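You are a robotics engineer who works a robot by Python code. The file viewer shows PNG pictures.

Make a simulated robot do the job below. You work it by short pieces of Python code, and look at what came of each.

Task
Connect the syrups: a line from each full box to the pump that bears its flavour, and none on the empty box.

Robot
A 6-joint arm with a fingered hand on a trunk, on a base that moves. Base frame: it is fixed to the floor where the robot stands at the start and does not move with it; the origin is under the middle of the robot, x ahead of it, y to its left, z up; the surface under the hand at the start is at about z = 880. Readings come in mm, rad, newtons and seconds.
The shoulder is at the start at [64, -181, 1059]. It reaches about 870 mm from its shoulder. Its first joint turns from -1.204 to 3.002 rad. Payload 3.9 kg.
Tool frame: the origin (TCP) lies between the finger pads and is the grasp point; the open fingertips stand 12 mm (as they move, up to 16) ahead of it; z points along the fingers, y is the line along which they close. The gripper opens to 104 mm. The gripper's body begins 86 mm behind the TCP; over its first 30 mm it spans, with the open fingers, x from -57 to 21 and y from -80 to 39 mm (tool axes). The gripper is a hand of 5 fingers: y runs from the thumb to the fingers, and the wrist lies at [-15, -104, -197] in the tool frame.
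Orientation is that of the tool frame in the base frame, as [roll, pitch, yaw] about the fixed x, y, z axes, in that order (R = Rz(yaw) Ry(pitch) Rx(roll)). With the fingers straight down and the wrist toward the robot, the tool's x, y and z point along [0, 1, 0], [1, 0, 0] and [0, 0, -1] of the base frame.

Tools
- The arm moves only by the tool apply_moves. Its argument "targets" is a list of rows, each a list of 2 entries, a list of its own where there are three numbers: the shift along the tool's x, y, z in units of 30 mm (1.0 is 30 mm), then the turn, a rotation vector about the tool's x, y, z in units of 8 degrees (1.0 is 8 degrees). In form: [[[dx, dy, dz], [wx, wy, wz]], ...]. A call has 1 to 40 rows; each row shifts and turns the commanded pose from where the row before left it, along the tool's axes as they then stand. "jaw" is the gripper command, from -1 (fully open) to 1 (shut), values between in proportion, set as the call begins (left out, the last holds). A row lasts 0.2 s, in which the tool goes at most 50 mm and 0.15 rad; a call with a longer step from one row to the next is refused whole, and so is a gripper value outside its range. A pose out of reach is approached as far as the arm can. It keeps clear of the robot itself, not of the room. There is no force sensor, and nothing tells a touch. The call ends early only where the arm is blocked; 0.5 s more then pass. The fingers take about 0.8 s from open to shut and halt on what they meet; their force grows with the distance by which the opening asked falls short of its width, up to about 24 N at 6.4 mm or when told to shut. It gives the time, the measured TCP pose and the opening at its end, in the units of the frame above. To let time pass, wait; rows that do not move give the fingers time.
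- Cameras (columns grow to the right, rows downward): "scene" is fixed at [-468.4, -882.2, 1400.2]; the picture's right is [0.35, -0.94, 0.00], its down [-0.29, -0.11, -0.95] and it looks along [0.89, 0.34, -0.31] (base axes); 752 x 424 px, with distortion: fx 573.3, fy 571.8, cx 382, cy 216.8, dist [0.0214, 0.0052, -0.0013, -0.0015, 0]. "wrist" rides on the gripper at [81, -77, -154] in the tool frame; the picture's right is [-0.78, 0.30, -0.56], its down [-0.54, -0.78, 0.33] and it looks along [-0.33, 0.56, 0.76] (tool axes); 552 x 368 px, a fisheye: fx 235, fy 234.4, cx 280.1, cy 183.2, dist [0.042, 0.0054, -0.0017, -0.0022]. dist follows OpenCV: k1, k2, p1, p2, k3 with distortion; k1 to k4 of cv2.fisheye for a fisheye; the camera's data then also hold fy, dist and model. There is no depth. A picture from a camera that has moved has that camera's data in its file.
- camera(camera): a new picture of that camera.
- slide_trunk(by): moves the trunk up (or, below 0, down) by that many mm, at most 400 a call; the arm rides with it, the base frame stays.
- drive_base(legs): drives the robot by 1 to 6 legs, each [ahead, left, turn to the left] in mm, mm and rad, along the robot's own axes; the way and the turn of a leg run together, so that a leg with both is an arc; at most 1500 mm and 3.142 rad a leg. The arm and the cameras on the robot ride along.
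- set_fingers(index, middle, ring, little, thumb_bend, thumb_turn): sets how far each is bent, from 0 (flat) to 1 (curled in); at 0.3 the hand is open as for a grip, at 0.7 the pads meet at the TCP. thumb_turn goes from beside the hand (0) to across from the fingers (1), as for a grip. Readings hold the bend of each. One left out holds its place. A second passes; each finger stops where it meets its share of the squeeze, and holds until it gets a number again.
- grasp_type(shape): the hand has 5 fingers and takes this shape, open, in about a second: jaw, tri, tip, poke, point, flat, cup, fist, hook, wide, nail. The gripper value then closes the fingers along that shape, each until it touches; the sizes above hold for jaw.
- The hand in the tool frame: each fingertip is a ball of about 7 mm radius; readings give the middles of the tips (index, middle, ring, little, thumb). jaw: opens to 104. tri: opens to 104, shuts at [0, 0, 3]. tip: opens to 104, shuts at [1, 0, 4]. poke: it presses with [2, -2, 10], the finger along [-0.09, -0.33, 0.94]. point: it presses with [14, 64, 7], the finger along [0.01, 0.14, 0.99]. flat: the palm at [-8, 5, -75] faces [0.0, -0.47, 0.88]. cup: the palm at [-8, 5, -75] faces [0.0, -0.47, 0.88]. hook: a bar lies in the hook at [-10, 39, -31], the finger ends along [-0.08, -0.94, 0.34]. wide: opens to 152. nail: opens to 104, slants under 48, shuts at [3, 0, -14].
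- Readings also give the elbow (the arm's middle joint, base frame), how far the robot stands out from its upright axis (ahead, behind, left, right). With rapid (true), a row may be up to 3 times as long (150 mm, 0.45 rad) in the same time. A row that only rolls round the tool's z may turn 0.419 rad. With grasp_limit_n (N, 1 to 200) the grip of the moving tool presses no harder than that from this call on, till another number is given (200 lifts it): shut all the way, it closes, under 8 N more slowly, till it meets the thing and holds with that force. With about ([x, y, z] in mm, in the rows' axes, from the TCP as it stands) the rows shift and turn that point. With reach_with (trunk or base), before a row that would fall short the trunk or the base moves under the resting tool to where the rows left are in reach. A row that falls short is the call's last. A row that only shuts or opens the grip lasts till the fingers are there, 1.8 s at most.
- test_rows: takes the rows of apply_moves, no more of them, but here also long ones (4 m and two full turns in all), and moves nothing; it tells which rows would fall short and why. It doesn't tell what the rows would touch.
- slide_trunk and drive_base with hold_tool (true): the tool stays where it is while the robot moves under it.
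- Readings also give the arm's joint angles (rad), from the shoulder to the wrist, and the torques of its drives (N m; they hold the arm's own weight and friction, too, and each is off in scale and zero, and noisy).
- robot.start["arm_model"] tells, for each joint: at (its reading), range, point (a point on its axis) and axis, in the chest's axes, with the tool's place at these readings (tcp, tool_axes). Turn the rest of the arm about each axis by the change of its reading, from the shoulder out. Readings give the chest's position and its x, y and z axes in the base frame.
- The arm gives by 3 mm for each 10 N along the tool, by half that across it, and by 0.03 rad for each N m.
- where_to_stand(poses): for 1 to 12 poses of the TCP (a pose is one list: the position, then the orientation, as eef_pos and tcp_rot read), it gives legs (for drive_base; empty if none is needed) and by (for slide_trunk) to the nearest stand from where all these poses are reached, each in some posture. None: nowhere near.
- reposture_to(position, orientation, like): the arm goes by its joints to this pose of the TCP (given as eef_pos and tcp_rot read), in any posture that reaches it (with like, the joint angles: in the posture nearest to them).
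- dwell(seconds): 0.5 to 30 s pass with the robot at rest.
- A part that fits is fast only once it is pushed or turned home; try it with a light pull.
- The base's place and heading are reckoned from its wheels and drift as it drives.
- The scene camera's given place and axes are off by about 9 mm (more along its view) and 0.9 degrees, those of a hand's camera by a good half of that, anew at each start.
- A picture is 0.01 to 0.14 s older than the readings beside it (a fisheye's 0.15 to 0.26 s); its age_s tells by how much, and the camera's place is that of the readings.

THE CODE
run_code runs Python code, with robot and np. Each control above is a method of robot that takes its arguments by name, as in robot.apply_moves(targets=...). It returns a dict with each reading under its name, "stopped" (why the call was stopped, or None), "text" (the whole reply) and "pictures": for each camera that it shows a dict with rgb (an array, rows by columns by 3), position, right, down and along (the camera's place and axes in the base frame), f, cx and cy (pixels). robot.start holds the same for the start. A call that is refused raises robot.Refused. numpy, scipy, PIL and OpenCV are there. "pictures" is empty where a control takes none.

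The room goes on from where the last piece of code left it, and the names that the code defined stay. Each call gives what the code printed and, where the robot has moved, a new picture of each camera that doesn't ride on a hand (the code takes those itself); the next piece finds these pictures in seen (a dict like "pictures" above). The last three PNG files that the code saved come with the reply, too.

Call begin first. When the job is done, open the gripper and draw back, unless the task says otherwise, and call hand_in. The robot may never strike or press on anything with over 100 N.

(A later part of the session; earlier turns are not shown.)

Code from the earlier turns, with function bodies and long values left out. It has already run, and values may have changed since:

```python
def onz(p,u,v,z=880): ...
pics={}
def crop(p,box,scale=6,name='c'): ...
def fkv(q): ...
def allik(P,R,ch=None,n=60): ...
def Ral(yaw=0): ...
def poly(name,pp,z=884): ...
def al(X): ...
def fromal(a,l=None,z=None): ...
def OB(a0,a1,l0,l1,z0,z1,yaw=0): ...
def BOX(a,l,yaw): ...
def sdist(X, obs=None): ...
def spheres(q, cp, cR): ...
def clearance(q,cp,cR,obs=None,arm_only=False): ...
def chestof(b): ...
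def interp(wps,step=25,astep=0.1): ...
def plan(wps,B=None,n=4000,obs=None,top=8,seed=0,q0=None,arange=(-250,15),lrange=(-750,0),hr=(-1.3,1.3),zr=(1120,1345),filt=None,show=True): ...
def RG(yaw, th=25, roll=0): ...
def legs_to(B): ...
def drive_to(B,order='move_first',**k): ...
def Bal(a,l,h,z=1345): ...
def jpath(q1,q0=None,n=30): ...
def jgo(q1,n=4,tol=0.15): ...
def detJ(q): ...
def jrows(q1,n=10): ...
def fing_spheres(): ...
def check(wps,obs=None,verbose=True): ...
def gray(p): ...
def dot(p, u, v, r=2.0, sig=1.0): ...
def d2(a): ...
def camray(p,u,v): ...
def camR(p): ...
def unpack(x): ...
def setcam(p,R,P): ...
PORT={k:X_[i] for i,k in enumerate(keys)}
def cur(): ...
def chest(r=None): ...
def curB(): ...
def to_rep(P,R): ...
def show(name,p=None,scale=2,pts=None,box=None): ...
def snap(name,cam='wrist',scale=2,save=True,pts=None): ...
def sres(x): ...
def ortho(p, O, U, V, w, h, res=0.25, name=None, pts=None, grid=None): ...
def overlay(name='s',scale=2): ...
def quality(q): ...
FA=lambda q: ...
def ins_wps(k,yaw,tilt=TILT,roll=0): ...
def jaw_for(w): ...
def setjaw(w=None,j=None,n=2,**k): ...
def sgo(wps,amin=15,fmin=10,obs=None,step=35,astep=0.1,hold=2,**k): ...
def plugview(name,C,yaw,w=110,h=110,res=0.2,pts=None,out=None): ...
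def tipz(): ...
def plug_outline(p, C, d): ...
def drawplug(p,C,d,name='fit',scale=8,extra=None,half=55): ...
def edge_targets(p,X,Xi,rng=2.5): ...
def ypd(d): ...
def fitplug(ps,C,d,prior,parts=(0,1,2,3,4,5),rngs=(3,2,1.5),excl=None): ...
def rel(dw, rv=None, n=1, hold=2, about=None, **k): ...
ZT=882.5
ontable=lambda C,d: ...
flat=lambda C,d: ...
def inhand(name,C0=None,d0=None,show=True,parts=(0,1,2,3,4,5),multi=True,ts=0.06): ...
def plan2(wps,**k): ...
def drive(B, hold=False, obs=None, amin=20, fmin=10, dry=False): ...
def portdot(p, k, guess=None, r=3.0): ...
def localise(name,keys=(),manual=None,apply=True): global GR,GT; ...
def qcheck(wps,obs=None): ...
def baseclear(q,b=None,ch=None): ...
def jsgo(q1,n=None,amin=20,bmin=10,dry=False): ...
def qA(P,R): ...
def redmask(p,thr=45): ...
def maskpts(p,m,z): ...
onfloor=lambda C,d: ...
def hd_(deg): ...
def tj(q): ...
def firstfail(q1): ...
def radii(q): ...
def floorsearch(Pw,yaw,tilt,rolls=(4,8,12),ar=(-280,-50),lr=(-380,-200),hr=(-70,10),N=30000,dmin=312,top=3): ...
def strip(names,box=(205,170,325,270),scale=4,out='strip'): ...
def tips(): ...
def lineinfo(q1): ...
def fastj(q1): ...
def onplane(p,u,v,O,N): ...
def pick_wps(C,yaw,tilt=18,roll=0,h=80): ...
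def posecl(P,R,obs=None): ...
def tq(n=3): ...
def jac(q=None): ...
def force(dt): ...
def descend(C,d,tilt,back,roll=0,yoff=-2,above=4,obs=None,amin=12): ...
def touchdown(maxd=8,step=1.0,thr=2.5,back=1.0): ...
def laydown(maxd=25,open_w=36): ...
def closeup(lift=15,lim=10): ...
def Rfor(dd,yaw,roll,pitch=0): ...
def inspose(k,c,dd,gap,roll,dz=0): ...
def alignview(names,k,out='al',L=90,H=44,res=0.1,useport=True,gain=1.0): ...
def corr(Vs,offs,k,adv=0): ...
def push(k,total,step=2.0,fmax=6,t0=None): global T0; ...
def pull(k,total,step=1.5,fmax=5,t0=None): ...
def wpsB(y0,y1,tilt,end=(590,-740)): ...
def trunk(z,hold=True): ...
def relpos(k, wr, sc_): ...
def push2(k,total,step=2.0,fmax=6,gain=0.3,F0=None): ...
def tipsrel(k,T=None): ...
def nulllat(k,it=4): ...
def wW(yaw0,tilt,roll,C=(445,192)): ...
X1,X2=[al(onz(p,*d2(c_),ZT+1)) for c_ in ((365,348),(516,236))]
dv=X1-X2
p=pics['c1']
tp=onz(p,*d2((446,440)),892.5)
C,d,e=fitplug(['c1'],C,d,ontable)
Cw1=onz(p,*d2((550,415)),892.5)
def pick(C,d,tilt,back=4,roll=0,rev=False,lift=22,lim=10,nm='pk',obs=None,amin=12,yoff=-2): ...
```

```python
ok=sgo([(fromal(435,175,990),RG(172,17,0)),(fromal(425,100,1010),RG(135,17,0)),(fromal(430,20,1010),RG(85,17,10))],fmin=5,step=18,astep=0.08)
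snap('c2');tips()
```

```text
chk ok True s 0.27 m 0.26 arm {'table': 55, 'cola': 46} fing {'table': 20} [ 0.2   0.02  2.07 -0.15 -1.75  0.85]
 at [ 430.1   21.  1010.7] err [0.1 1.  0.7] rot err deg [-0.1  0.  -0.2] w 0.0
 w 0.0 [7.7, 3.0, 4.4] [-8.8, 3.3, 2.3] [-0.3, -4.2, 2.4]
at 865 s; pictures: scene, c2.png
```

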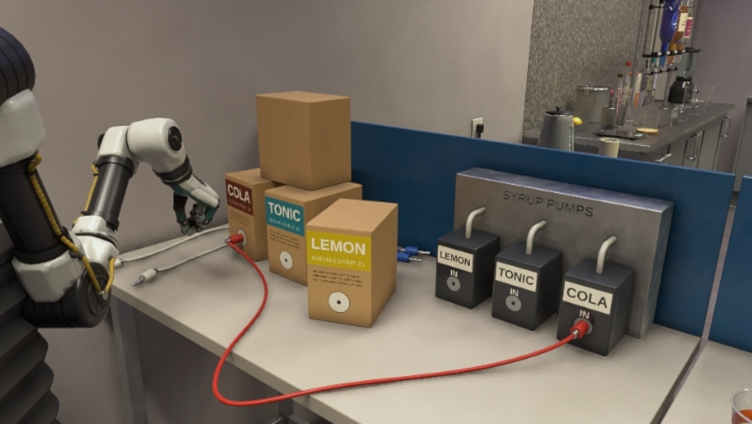

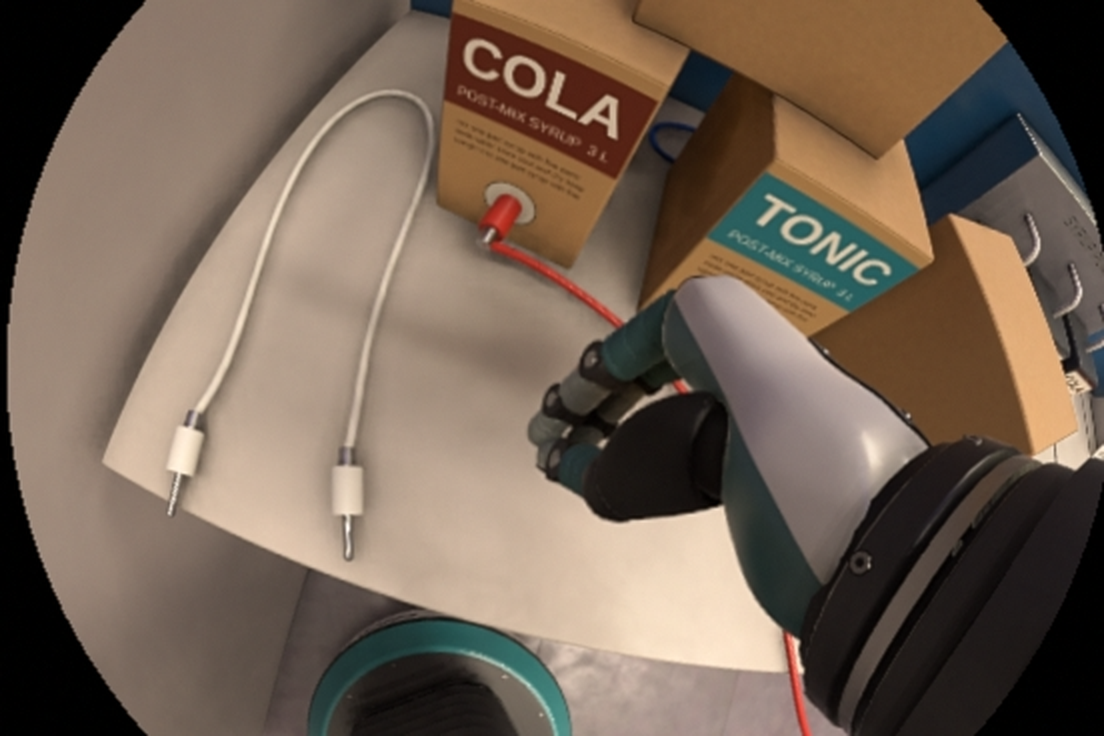

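```python
p=pics['c2'];W={}
for nm,c_,t_ in (('w2',(348,490),(348,556)),('w1',(185,450),(172,513))):
    C=onz(p,*d2(c_),892.5);tp=onz(p,*d2(t_),892.5);d=(tp-C)/np.linalg.norm(tp-C)
    C,d,e=fitplug(['c2'],C,d,ontable);print(nm,al(C),ypd(d),e);W[nm]=(C,d)
print([al(onz(p,*d2(x),886)).round().tolist()[:2] for x in [(350,440),(375,310),(410,220),(432,140),(390,93),(330,120),(275,210),(240,320),(200,405)]])
print([al(onz(p,*d2(x),ZT)).round().tolist()[:2] for x in [(104,461),(300,570),(440,205),(570,267)]])
Ca=al(W['w2'][0]);y2=ypd(W['w2'][1])[0]+180
wa=pick_wps(Ca,y2,0,h=50)+[(fromal(410,50,905),RG(70,0,0)),(fromal(440,-10,905),RG(125,0,0)),(fromal(475,-50,900),RG(175,0,0))]
wb=pick_wps(al(W['w1'][0]),ypd(W['w1'][1])[0],0,h=50)+[(fromal(430,60,900),RG(205,0,0))]
wc=pick_wps((475,-50),-5,9,h=50)+ins_wps('bt',0,9,25)[1:]
for nm,w in (('a',wa),('b',wb),('c',wc)):
    print(nm,'here');plan(w,B=curB(),n=60,filt=FA,top=1)
    plan2(w,arange=(-290,15),lrange=(-500,-10),top=1,n=2500)
```

```text
w2 [381.  121.3 892.2] (-158.2, -0.1) 0.35
w1 [360.4 238.4 892.3] (-169.0, -0.0) 0.28
[[413.0, 133.0], [506.0, 156.0], [589.0, 165.0], [680.0, 188.0], [725.0, 255.0], [667.0, 289.0], [557.0, 276.0], [461.0, 249.0], [393.0, 246.0]]
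[[324.0, 307.0], [321.0, 135.0], [615.0, 150.0], [602.0, 31.0]]
a here
a,l [-78.7 -81.2] h 0.37 z 1348 | sc -0.19 s 0.31 m -0.11 cl 51 [ 0.56 -0.4   1.07 -0.93 -1.95  1.94] [ 0.11  0.59  1.7   1.03 -1.29 -0.72]
a,l [-208.4  -52.3] h 0.37 z 1345 | sc 0.76 s 0.13 m 0.22 cl 51 [ 0.85 -0.15  0.66 -0.69 -1.79  1.96] [ 0.6   0.58  0.96  1.06 -1.35 -1.15]
b here
a,l [-78.7 -81.2] h 0.37 z 1348 | sc 0.71 s 0.39 m 0.16 cl 44 [ 0.53 -0.24  1.41  0.32 -1.57 -0.91] [ 0.39  0.24  1.49  0.87 -1.68 -1.19]
a,l [ -44.7 -271.9] h 0.96 z 1341 | sc 1.07 s 0.35 m 0.55 cl 44 [ 0.59  0.16  1.31  0.45 -1.33 -0.49] [ 0.12  0.66  1.65  1.07 -1.25 -0.69]
c here
none at step 0 of 13 [475. -50. 945.]
a,l [-140.4  -42. ] h 0.09 z 1345 | sc 0.71 s 0.14 m 0.20 cl 40 [ 0.79 -0.15  0.75 -0.72 -1.8   2.18] [ 0.96  0.11  0.54 -0.18 -1.46  2.  ]
at 865 s; pictures: none, as the robot has not moved
```

```python
wc=pick_wps((475,-50),0,9,h=40)+ins_wps('bt',0,9,25)[1:]
for Bt in [(-200,-50,0.37),(-180,-40,0.3),(-170,-50,0.22),(-190,-20,0.25),(-200,-20,0.33),(-220,-20,0.4)]:
    print(Bt)
    for w in (wa,wb,wc): plan(w,B=Bal(*Bt),n=40,filt=FA,top=1)
```

```text
(-200, -50, 0.37)
a,l [-200.  -50.] h 0.37 z 1345 | sc 0.69 s 0.16 m 0.19 cl 51 [ 0.81 -0.16  0.73 -0.7  -1.81  1.94] [ 0.55  0.59  1.04  1.08 -1.36 -1.11]
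a,l [-200.  -50.] h 0.37 z 1345 | sc 0.79 s 0.12 m 0.41 cl 44 [ 0.8   0.01  0.98  0.57 -1.46 -1.04] [ 0.84  0.34  0.7   0.88 -1.57 -1.56]
a,l [-200.  -50.] h 0.37 z 1345 | sc 0.07 s 0.00 m 0.16 cl 41 [ 0.75  0.17  0.78 -0.5  -1.78  2.15] [ 1.09  0.41  0.19 -0.06 -1.27  2.01]
(-180, -40, 0.3)
a,l [-180.  -40.] h 0.30 z 1345 | sc 0.59 s 0.20 m 0.16 cl 51 [ 0.77 -0.25  0.79 -0.77 -1.82  1.91] [ 0.53  0.53  1.12  1.03 -1.39 -1.09]
a,l [-180.  -40.] h 0.30 z 1345 | sc 0.92 s 0.17 m 0.32 cl 44 [ 0.77 -0.08  1.05  0.51 -1.5  -1.04] [ 0.79  0.28  0.83  0.85 -1.62 -1.52]
a,l [-180.  -40.] h 0.30 z 1345 | sc 0.70 s 0.12 m 0.21 cl 40 [ 0.72  0.09  0.85 -0.56 -1.8   2.12] [ 0.93  0.35  0.52 -0.04 -1.44  2.01]
(-170, -50, 0.22)
a,l [-170.  -50.] h 0.22 z 1345 | sc 0.27 s 0.13 m 0.06 cl 51 [ 0.83 -0.34  0.65 -0.81 -1.78  1.96] [ 0.61  0.4   1.07  0.91 -1.43 -1.12]
a,l [-170.  -50.] h 0.22 z 1345 | sc 0.75 s 0.14 m 0.22 cl 44 [ 0.82 -0.19  0.93  0.45 -1.45 -1.08] [ 0.86  0.16  0.72  0.76 -1.59 -1.56]
a,l [-170.  -50.] h 0.22 z 1345 | sc 0.50 s 0.08 m 0.25 cl 40 [ 0.78 -0.01  0.76 -0.63 -1.76  2.13] [ 1.02  0.24  0.39 -0.12 -1.38  2.02]
(-190, -20, 0.25)
a,l [-190.  -20.] h 0.25 z 1345 | sc 0.56 s 0.19 m 0.15 cl 51 [ 0.78 -0.25  0.77 -0.78 -1.79  1.89] [ 0.64  0.49  0.97  0.99 -1.41 -1.19]
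a,l [-190.  -20.] h 0.25 z 1345 | sc 0.67 s 0.11 m 0.31 cl 44 [ 0.79 -0.09  1.    0.52 -1.5  -1.09] [ 0.9   0.25  0.64  0.8  -1.59 -1.63]
none at step 12 of 13 [569.2 -94.9 928. ]
(-200, -20, 0.33)
a,l [-200.  -20.] h 0.33 z 1345 | sc 0.68 s 0.21 m 0.18 cl 51 [ 0.75 -0.17  0.83 -0.73 -1.82  1.88] [ 0.57  0.6   1.    1.08 -1.38 -1.17]
a,l [-200.  -20.] h 0.33 z 1345 | sc 0.81 s 0.13 m 0.41 cl 44 [ 0.76  0.01  1.06  0.58 -1.51 -1.05] [ 0.83  0.35  0.72  0.88 -1.6  -1.59]
none at step 12 of 13 [569.2 -94.9 928. ]
(-220, -20, 0.4)
a,l [-220.  -20.] h 0.40 z 1345 | sc 0.65 s 0.17 m 0.18 cl 51 [ 0.77 -0.07  0.83 -0.66 -1.83  1.88] [ 0.58  0.67  0.9   1.15 -1.35 -1.21]
a,l [-220.  -20.] h 0.40 z 1345 | sc 0.51 s 0.07 m 0.44 cl 44 [ 0.77  0.11  1.04  0.65 -1.49 -1.04] [ 0.9   0.43  0.56  0.91 -1.56 -1.66]
none at step 12 of 13 [569.2 -94.9 928. ]
at 865 s; pictures: none, as the robot has not moved
```

```python
setjaw(34)
sgo([(fromal(470,0,1020),RG(70,5,0))])
drive(Bal(-182,-40,0.305))
snap('w_a');p=pics['w_a']
u,X,sc=portdot(p,'bt');print(u*2+0.5,al(X-PORT['bt']),sc)
if sc>0.6: localise('w_a',['bt'])
ok=sgo([(fromal(385,115,940),RG(24,2,0))],fmin=5)
snap('c1');C,d=W['w2']
C,d,e=fitplug(['c1'],C,d,ontable,rngs=(6,3,2,1.5));print(al(C),ypd(d),e);drawplug(pics['c1'],C,d)
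```

```text
jaw w 36.0 [9.9, 24.5, 4.0] [-8.9, 24.4, 3.8] [0.4, -25.2, 2.9]
 chk ok True s 0.32 m 0.25 arm {} fing {} [ 0.31 -0.08  1.86 -0.6  -1.72  0.86]
 at [ 468.4    0.6 1020.3] err [-1.6  0.6  0.3] rot err deg [0.3 0.1 0.3] w 36.0
 drive chk s 0.42 m 0.28 {} {} tcp end [ 364.2    3.1 1024. ] [ 0.31 -0.08  1.87 -0.59 -1.72  0.86]
 base [-178.   -39.5] 0.307 tcp [ 367.3    4.5 1020.4] stop None w 36.0
[597.  238.6] [ 0.  -1.1 -6.3] 0.8967082500457764
   bt sc 0.90 off [ 0.  -1.1 -6.3]
 localise base shift [ 6.4 -2.4  0. ] yaw -0.09 tcp shift [ 6.5 -3.2  0. ] res px [[0.0, -0.0]]
 chk ok True s 0.30 m 0.15 arm {} fing {} [ 0.69 -0.25  0.89 -0.82 -1.79  1.88]
NOT MOVED would fall short: row 2, 3 (row 2: the arm would meet the robot's body; short by 41.0 mm and 0.209 rad; another posture of the arm reaches the last pose; with reach_with the robot looks for a place from which the rows are in reach)

[384.1 120.3 892.3] (-162.2, -0.1) 0.33
at 870 s; pictures: scene, w_a.png, c1.png, fit.png
```

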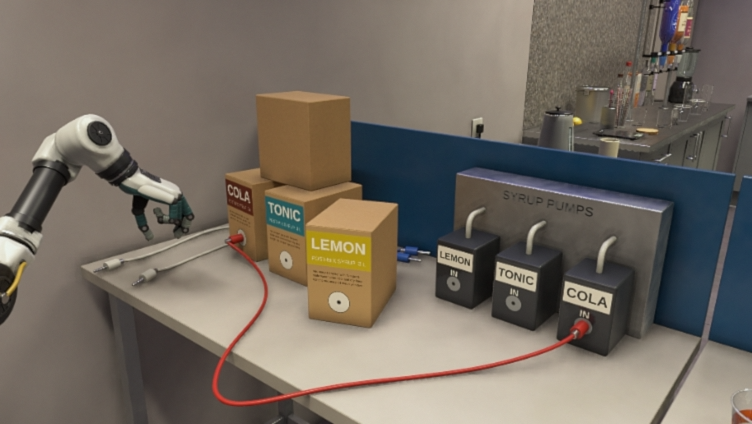

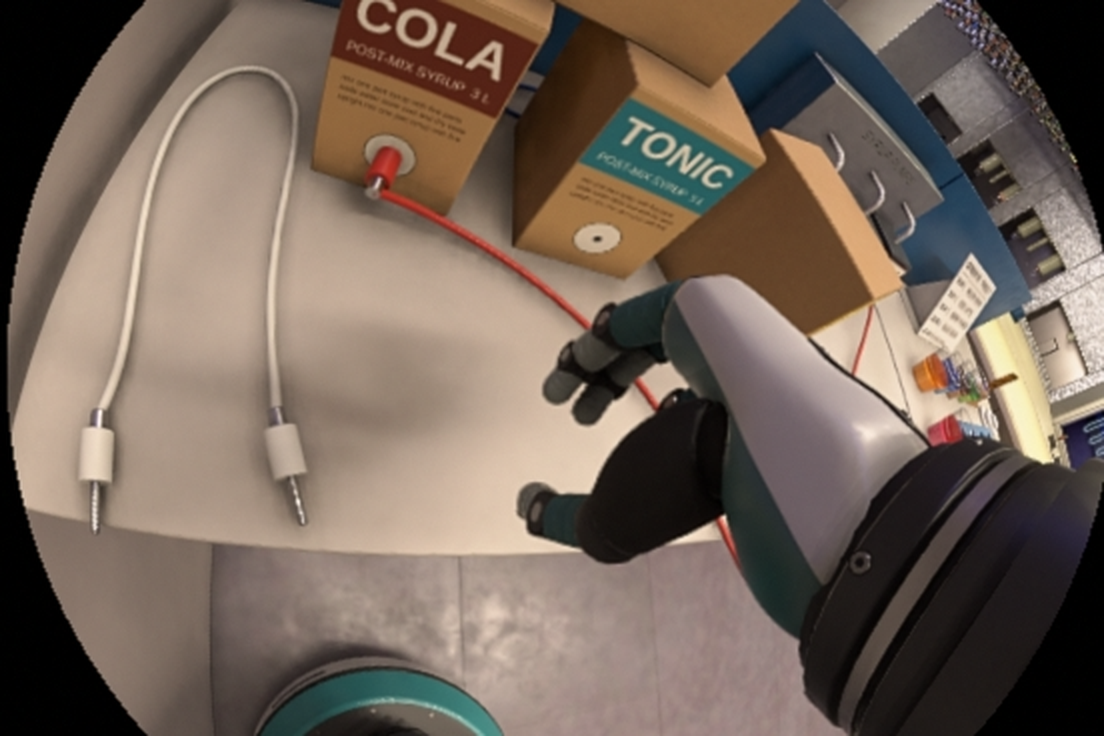

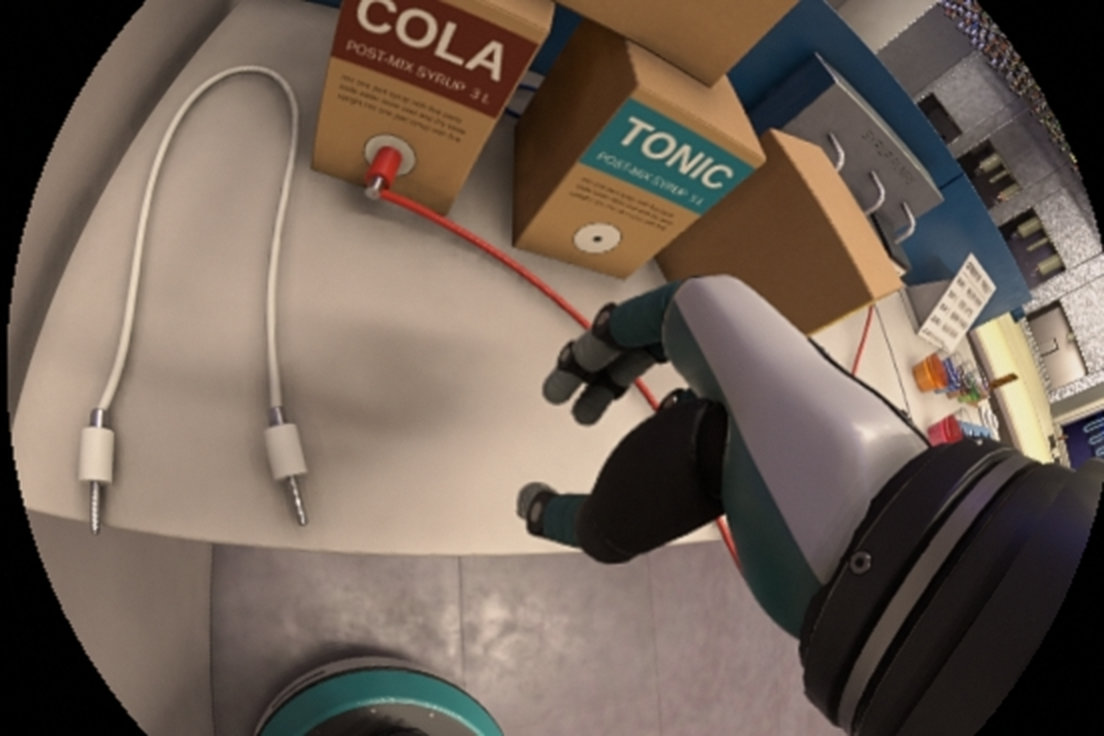

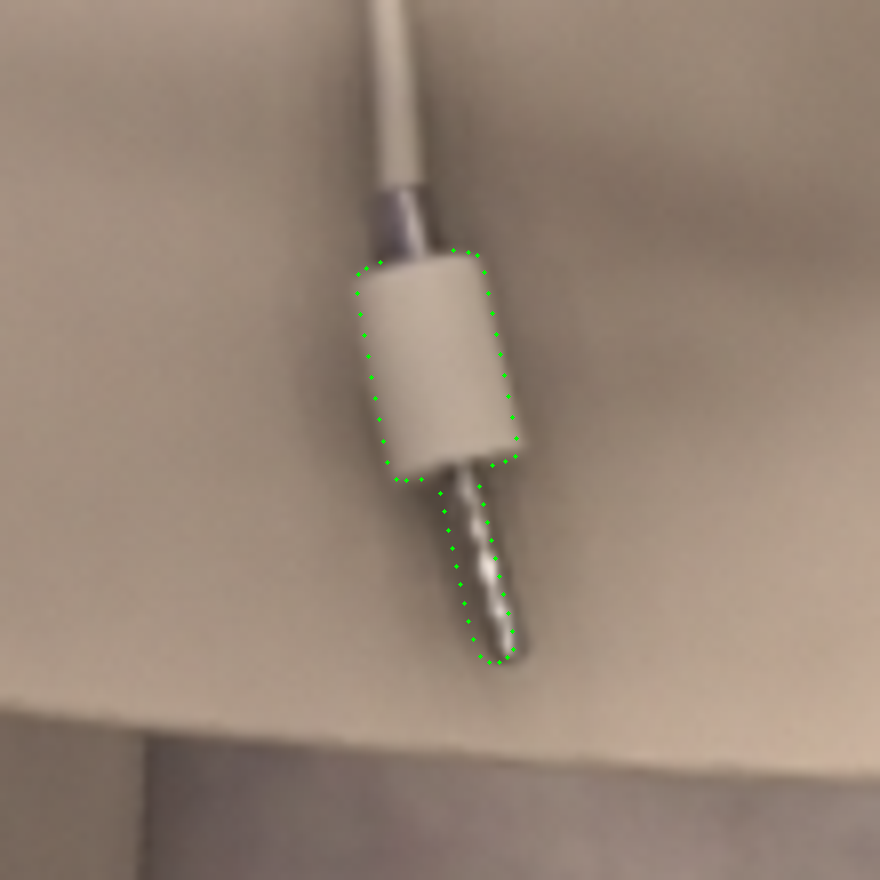

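```python
for Bt in [(-185,-35,0.42),(-190,-30,0.48),(-200,-25,0.45)]:
    print(Bt)
    for w in (wa,wb,wc[:3]): plan(w,B=Bal(*Bt),n=40,filt=FA,top=1)
drive(Bal(-188,-32,0.47))
ok=sgo([(fromal(385,115,940),RG(24,2,0))],fmin=5)
if ok:
    snap('c1',save=False)
    C,d,e=fitplug(['c1'],C,d,ontable,rngs=(8,5,3,2,1.5));print(al(C),ypd(d),e);drawplug(pics['c1'],C,d)
```

```text
(-185, -35, 0.42)
a,l [-185.  -35.] h 0.42 z 1345 | sc 0.47 s 0.25 m 0.11 cl 51 [ 0.69 -0.12  0.96 -0.7  -1.9   1.88] [ 0.35  0.73  1.22  1.22 -1.29 -1.02]
a,l [-185.  -35.] h 0.42 z 1345 | sc 0.96 s 0.22 m 0.39 cl 44 [ 0.67  0.07  1.22  0.61 -1.53 -0.96] [ 0.63  0.45  1.02  1.   -1.62 -1.43]
a,l [-185.  -35.] h 0.42 z 1345 | sc 0.54 s 0.27 m 0.13 cl 119 [ 0.61  0.24  1.01 -0.43 -1.88  2.13] [ 0.61  0.24  1.01 -0.43 -1.88  2.13]
(-190, -30, 0.48)
a,l [-190.  -30.] h 0.48 z 1345 | sc 0.34 s 0.24 m 0.07 cl 51 [ 0.65 -0.05  1.04 -0.65 -1.94  1.87] [ 0.25  0.83  1.25  1.33 -1.22 -1.  ]
a,l [-190.  -30.] h 0.48 z 1345 | sc 0.97 s 0.23 m 0.41 cl 44 [ 0.62  0.16  1.29  0.67 -1.53 -0.92] [ 0.56  0.54  1.08  1.1  -1.59 -1.39]
a,l [-190.  -30.] h 0.48 z 1345 | sc 0.45 s 0.29 m 0.10 cl 119 [ 0.55  0.32  1.08 -0.35 -1.91  2.15] [ 0.55  0.32  1.08 -0.35 -1.91  2.15]
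(-200, -25, 0.45)
a,l [-200.  -25.] h 0.45 z 1345 | sc 0.45 s 0.22 m 0.11 cl 51 [ 0.68 -0.06  0.98 -0.66 -1.9   1.87] [ 0.36  0.78  1.15  1.27 -1.28 -1.06]
a,l [-200.  -25.] h 0.45 z 1345 | sc 0.95 s 0.19 m 0.40 cl 44 [ 0.66  0.14  1.22  0.67 -1.52 -0.96] [ 0.65  0.5   0.95  1.04 -1.61 -1.47]
a,l [-200.  -25.] h 0.45 z 1345 | sc 0.59 s 0.26 m 0.15 cl 119 [ 0.61  0.3   0.99 -0.38 -1.86  2.13] [ 0.61  0.3   0.99 -0.38 -1.86  2.13]
 drive chk s 0.42 m 0.27 {} {} tcp end [ 343.6  100.2 1024. ] [ 0.31 -0.08  1.87 -0.6  -1.72  0.86]
 base [-189.6  -32.2] 0.474 tcp [ 342.6  102.1 1019.7] stop None w 36.0
 chk ok True s 0.36 m 0.12 arm {} fing {} [ 0.61 -0.05  1.09 -0.68 -1.89  1.85]
 at [383.6 114.5 940.7] err [-1.4 -0.5  0.7] rot err deg [ 0.2  0.1 -0.1] w 36.0
[381.5 117.2 892.7] (-157.6, -0.0) 0.33
at 875 s; pictures: scene, fit.png
```

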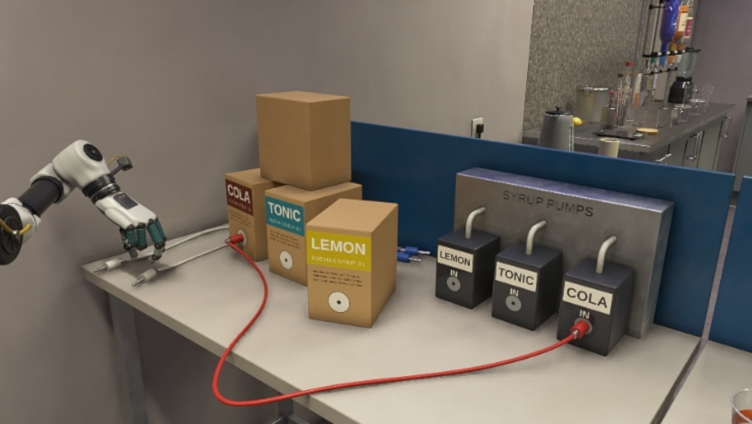

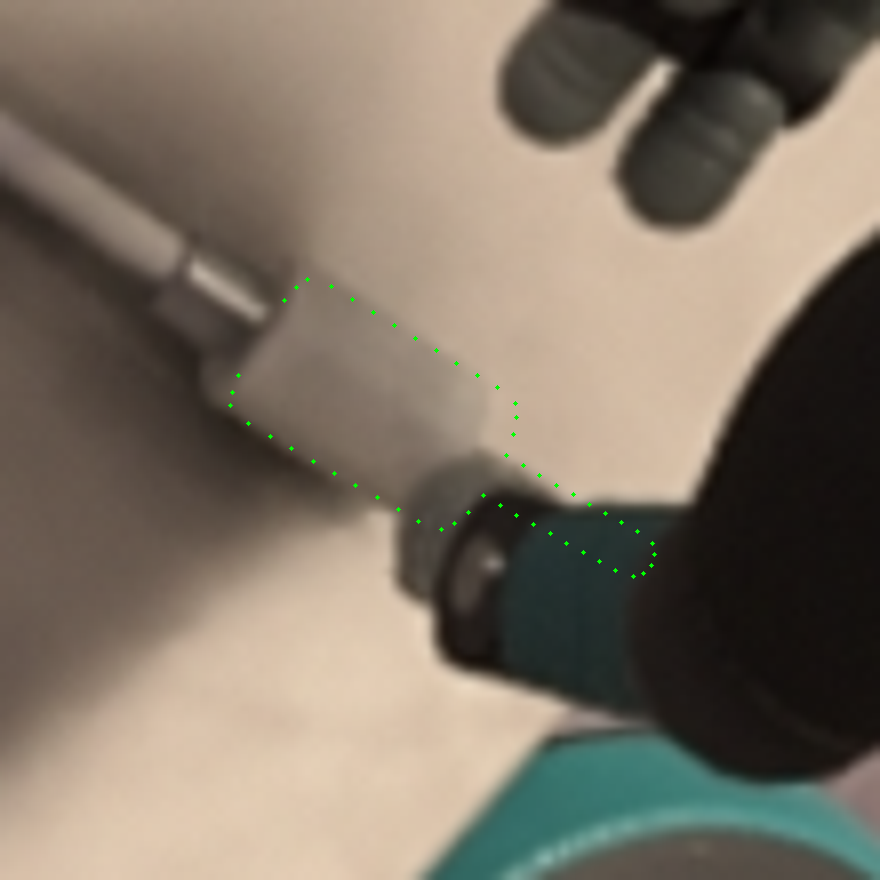

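```python
C=C-d*4
if descend(C,-d,1,-0.5,yoff=-1.5):
    touchdown(maxd=9,thr=2.3,back=0.8)
    snap('pk0',save=True)
    closeup(8);snap('pk');tips()
```

```text
chk ok True s 0.30 m 0.12 arm {'table': 44} fing {'table': 1, 'apron': 35} [ 0.63 -0.05  0.91 -0.64 -1.8   1.96]
 at [387.7 116.7 897.4] err [ 1.5 -0.7 -0.1] rot err deg [-0.  -0.2  0.1] w 36.0
  down 1.0 F [ 0.2 -0.1 -0.3] z 896.7
  down 2.0 F [-0.   0.   0.1] z 894.9
  down 3.0 F [ 0.2 -0.2 -0.2] z 893.9
  down 4.0 F [ 0.3 -0.1 -0.2] z 893.4
  down 5.0 F [-0.1  0.2  0.3] z 892.9
  down 6.0 F [ 0.1 -0.3  1.3] z 892.2
  down 7.0 F [-0.5 -0.2  3. ] z 890.8
 jaw w 22.1 [7.3, 16.5, 4.3] [-8.2, 15.9, 3.0] [0.0, -15.4, 2.4]
 jaw w 18.4 [8.2, 15.7, 3.6] [-9.2, 14.6, 4.0] [0.0, -15.4, 2.4]
 w 18.3 [8.2, 15.7, 3.6] [-9.2, 14.6, 4.0] [-0.2, -15.7, 2.1]
at 890 s; pictures: scene, pk0.png, pk.png
```

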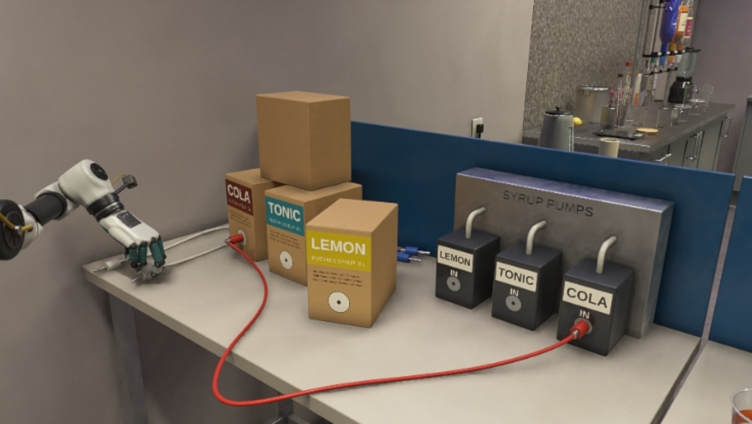

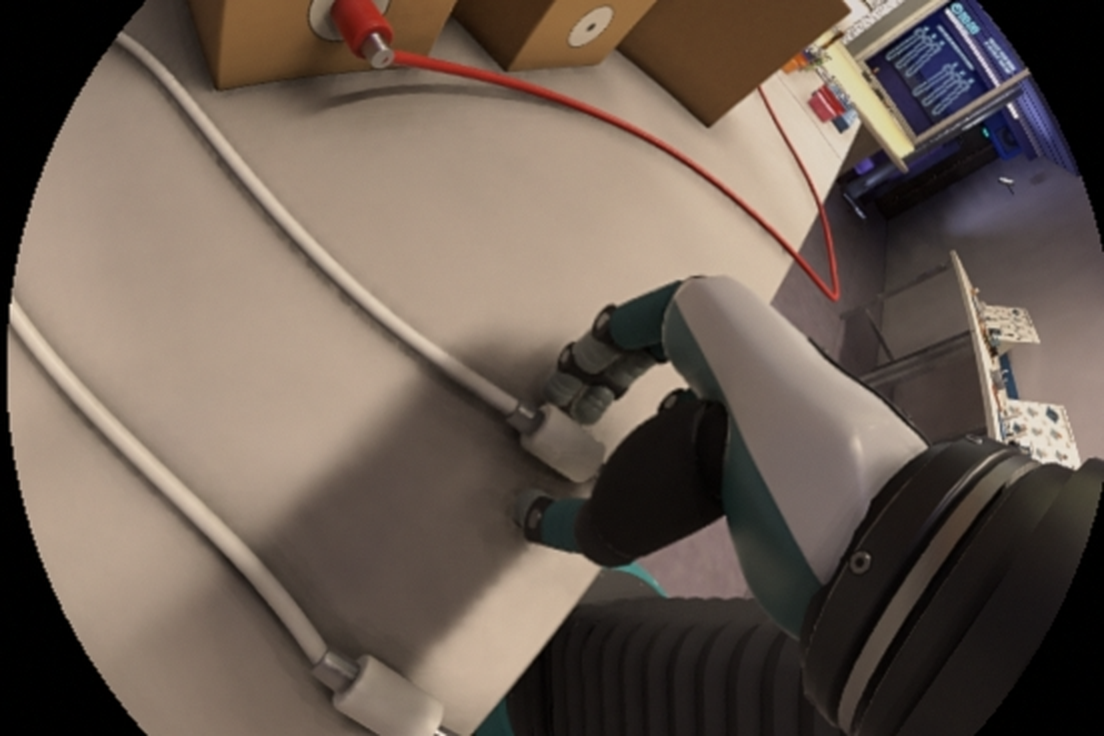

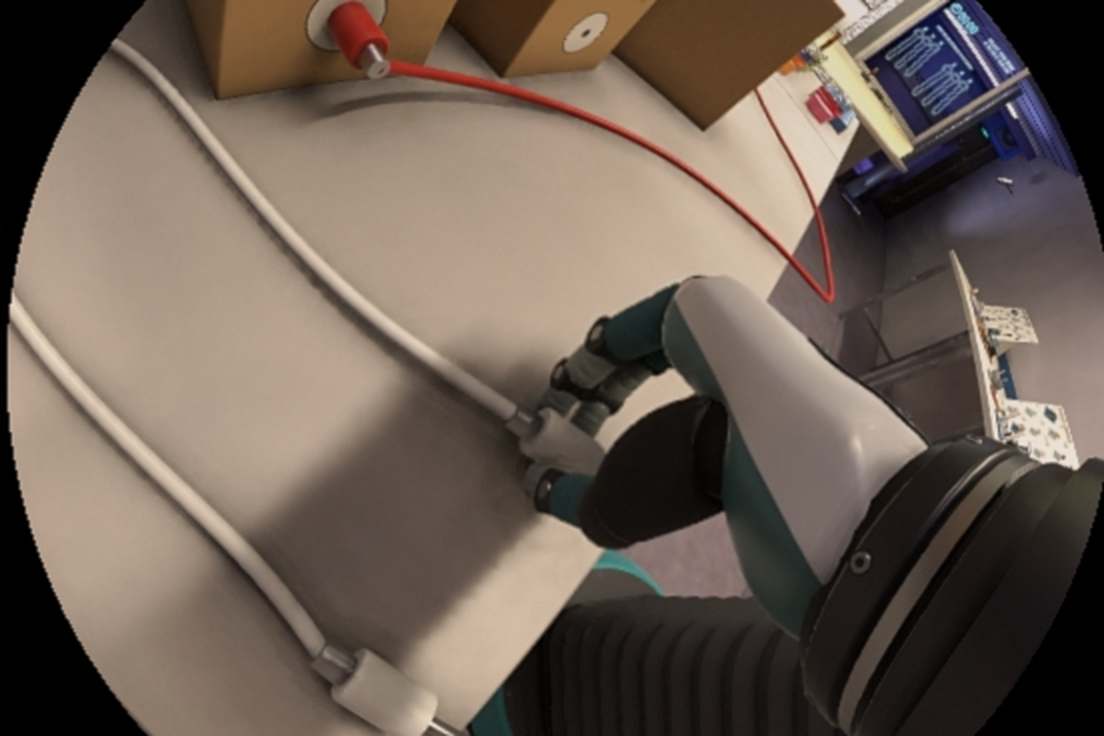

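```python
def jp(j,hy,z=901,tilt=1):
    # reversed grasp: junction at j, hand yaw hy
    n=Ral(hy)[:,0];return (fromal(j[0],j[1],z)-n*27,RG(hy,tilt,0))
ok=sgo([jp((445,100),45),jp((455,55),80)],fmin=0,step=12,astep=0.08)
snap('c2');tips()
```

```text
chk ok True s 0.30 m 0.21 arm {'table': 44} fing {'table': 3, 'apron': 37} [ 0.24  0.28  1.49 -0.25 -1.34  0.98]
 at [450.3  26.5 902.8] err [ 0.  -1.9  1.8] rot err deg [ 0.3 -0.2  0.1] w 18.4
 w 18.4 [8.2, 15.7, 3.6] [-9.2, 14.6, 4.0] [-0.2, -15.8, 3.0]
at 894 s; pictures: scene, c2.png
```

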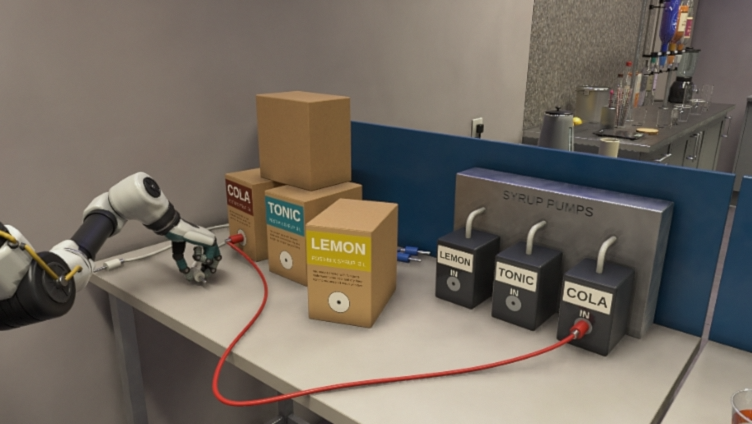

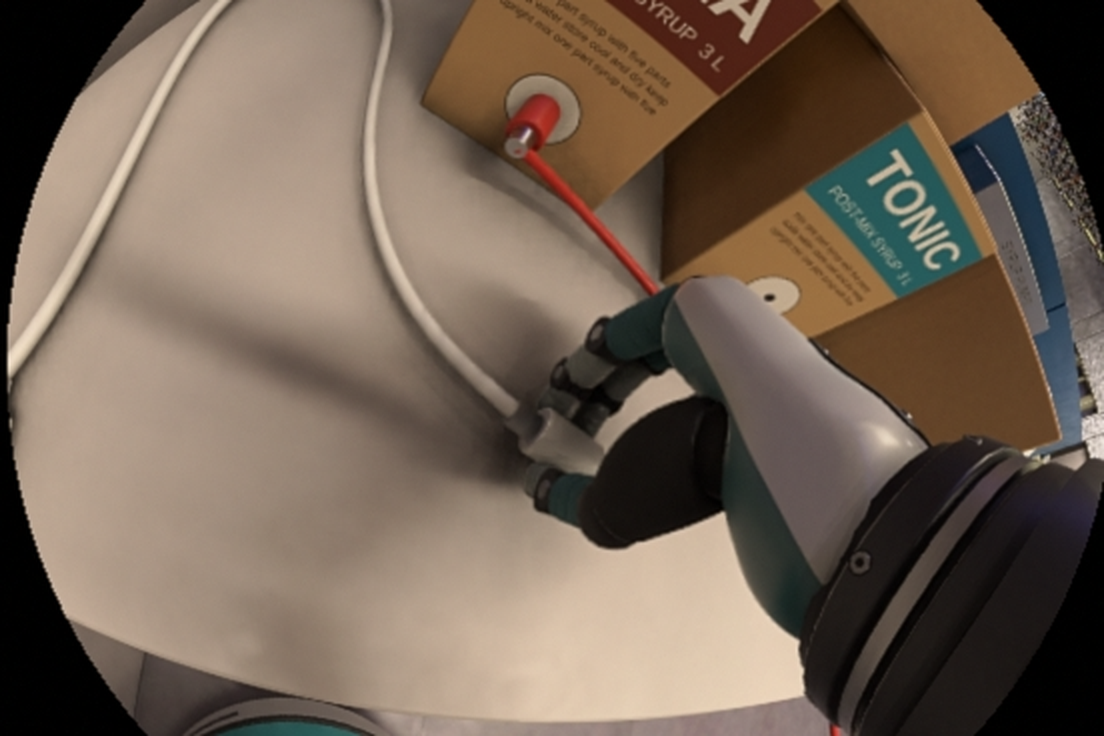

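```python
ok=sgo([jp((455,25),120),jp((450,5),165)],fmin=0,step=12,astep=0.08)
snap('c2',save=False);tips()
if ok:
    laydown(open_w=30)
    snap('c3')
```

```text
chk ok True s 0.28 m 0.63 arm {'table': 46, 'tonic': 57} fing {'table': 4, 'apron': 38} [ 0.3   0.71  1.32  1.1  -1.18 -0.73]
 at [474.7  -1.2 900.9] err [-1.3  0.8 -0.1] rot err deg [-0.2  0.1 -0.2] w 11.3
 w 11.3 [7.6, 8.9, 2.8] [-9.5, 8.8, 1.9] [1.1, -6.7, 0.9]
  down 1.5 F [-0.  -0.1  0.4] z 891.4
  down 3.0 F [ 0.8 -0.   2.2] z 891.2
 jaw w 25.4 [7.5, 18.5, 3.1] [-9.4, 14.8, 2.4] [1.5, -12.1, 1.0]
 jaw w 32.6 [7.4, 21.5, 3.0] [-8.7, 21.9, 3.4] [-0.3, -22.8, 2.8]
at 908 s; pictures: scene, c3.png
```

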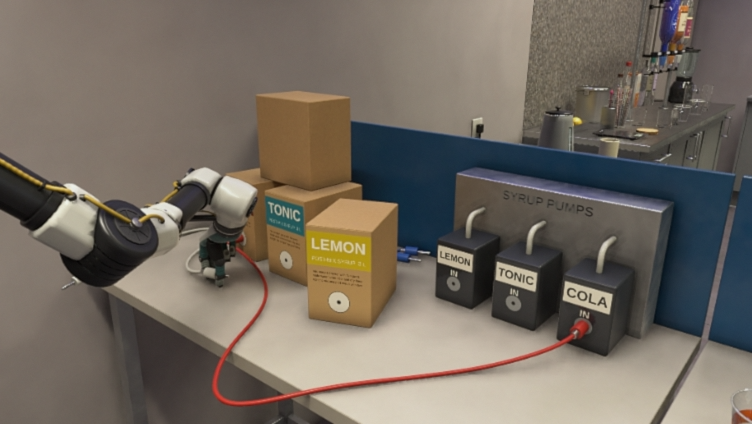

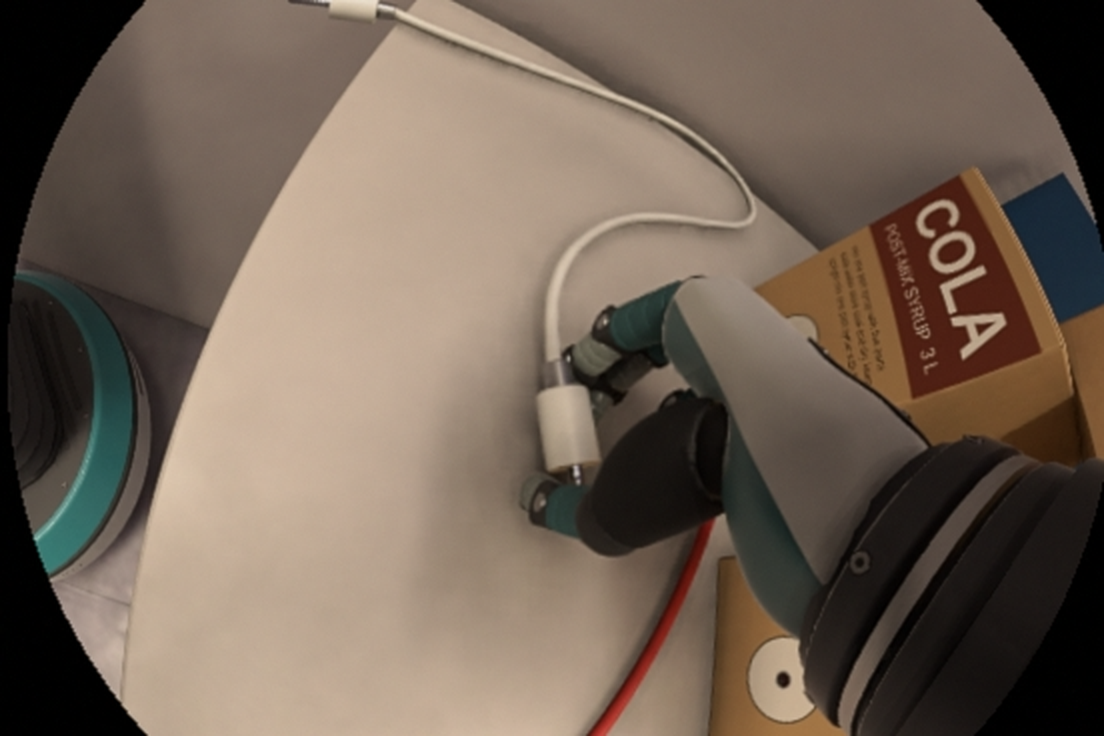

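```python
snap('s_a','scene',save=False)
crop(pics['s_a'],(40,190,280,310),5,'c')
crop(pics['c3'],(230,140,350,290),7,'c_2')
crop(pics['c2'],(210,140,330,290),7,'c_3')
```

```text
at 908 s; pictures: c.png, c_2.png, c_3.png
```

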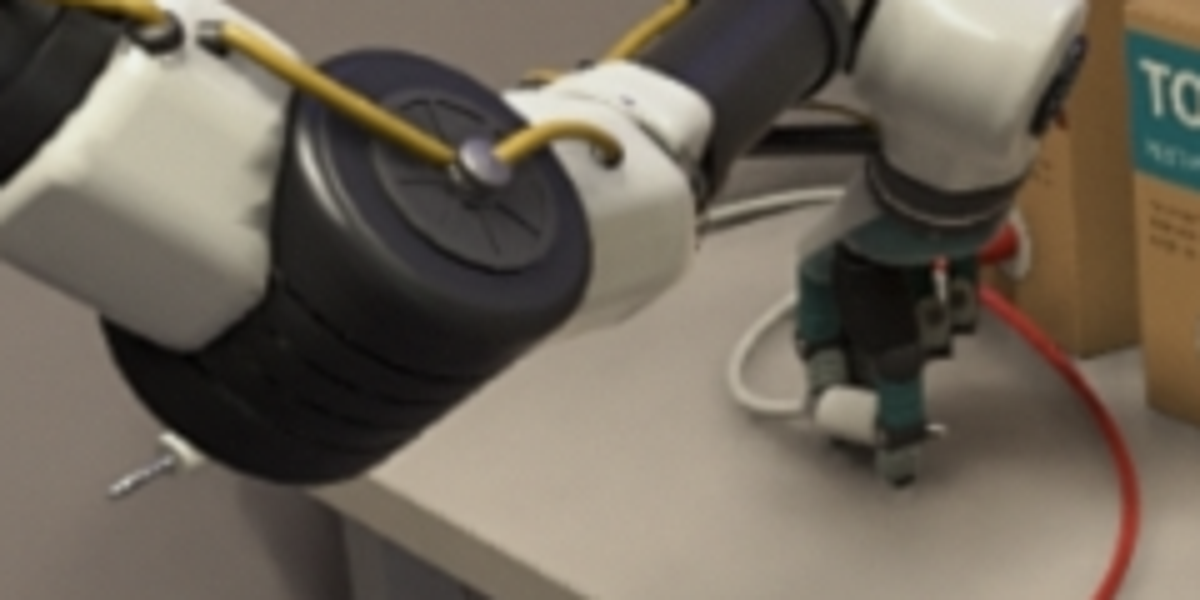

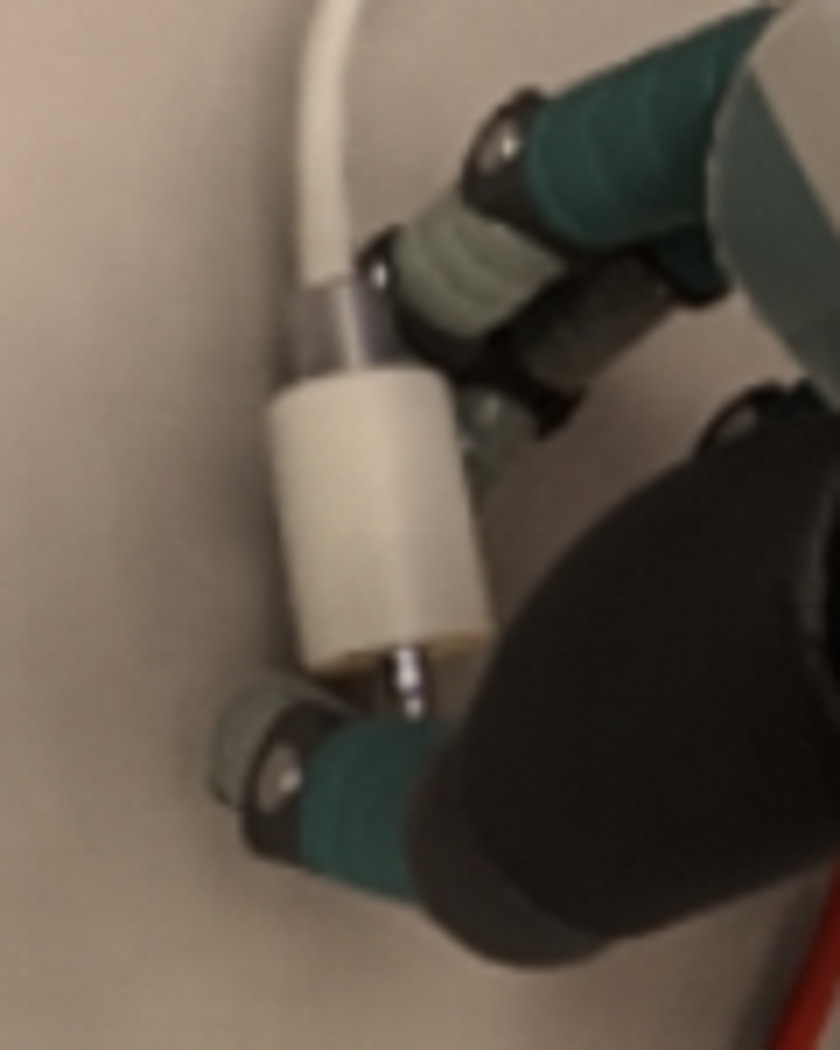

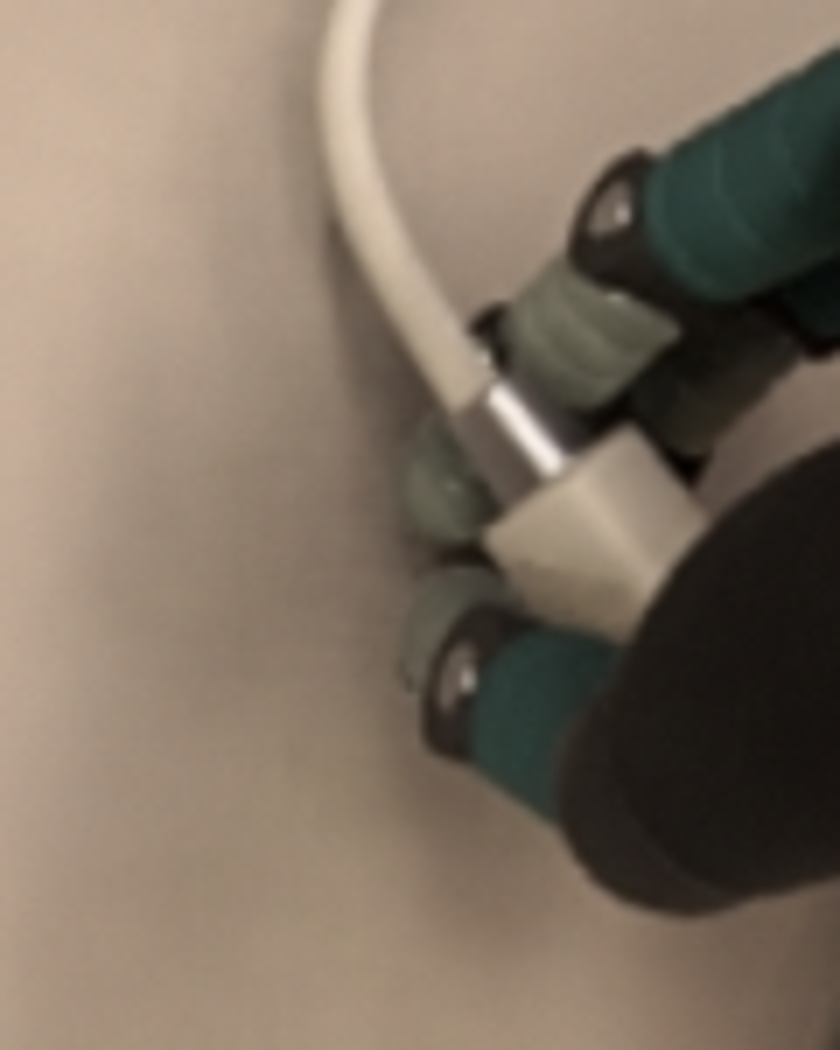

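```python
rel([0,0,4],n=1)
ok=sgo([(fromal(468,10,897),RG(125,1,0)),(fromal(455,35,897),RG(80,1,0))],fmin=-3,step=10,astep=0.07)
snap('c2')
setjaw(60,n=4)
snap('c3')
```

```text
chk ok True s 0.28 m 0.64 arm {'table': 39, 'tonic': 58} fing {'table': -2, 'apron': 31} [ 0.27  0.26  1.44 -0.27 -1.33  0.97]
 at [455.1  36.5 899.2] err [0.1 1.5 2.2] rot err deg [ 0.2 -0.2  0.1] w 29.9
 jaw w 60.6 [9.4, 38.5, 3.7] [-8.6, 38.4, 4.4] [-0.2, -38.8, 2.8]
at 916 s; pictures: scene, c2.png, c3.png
```

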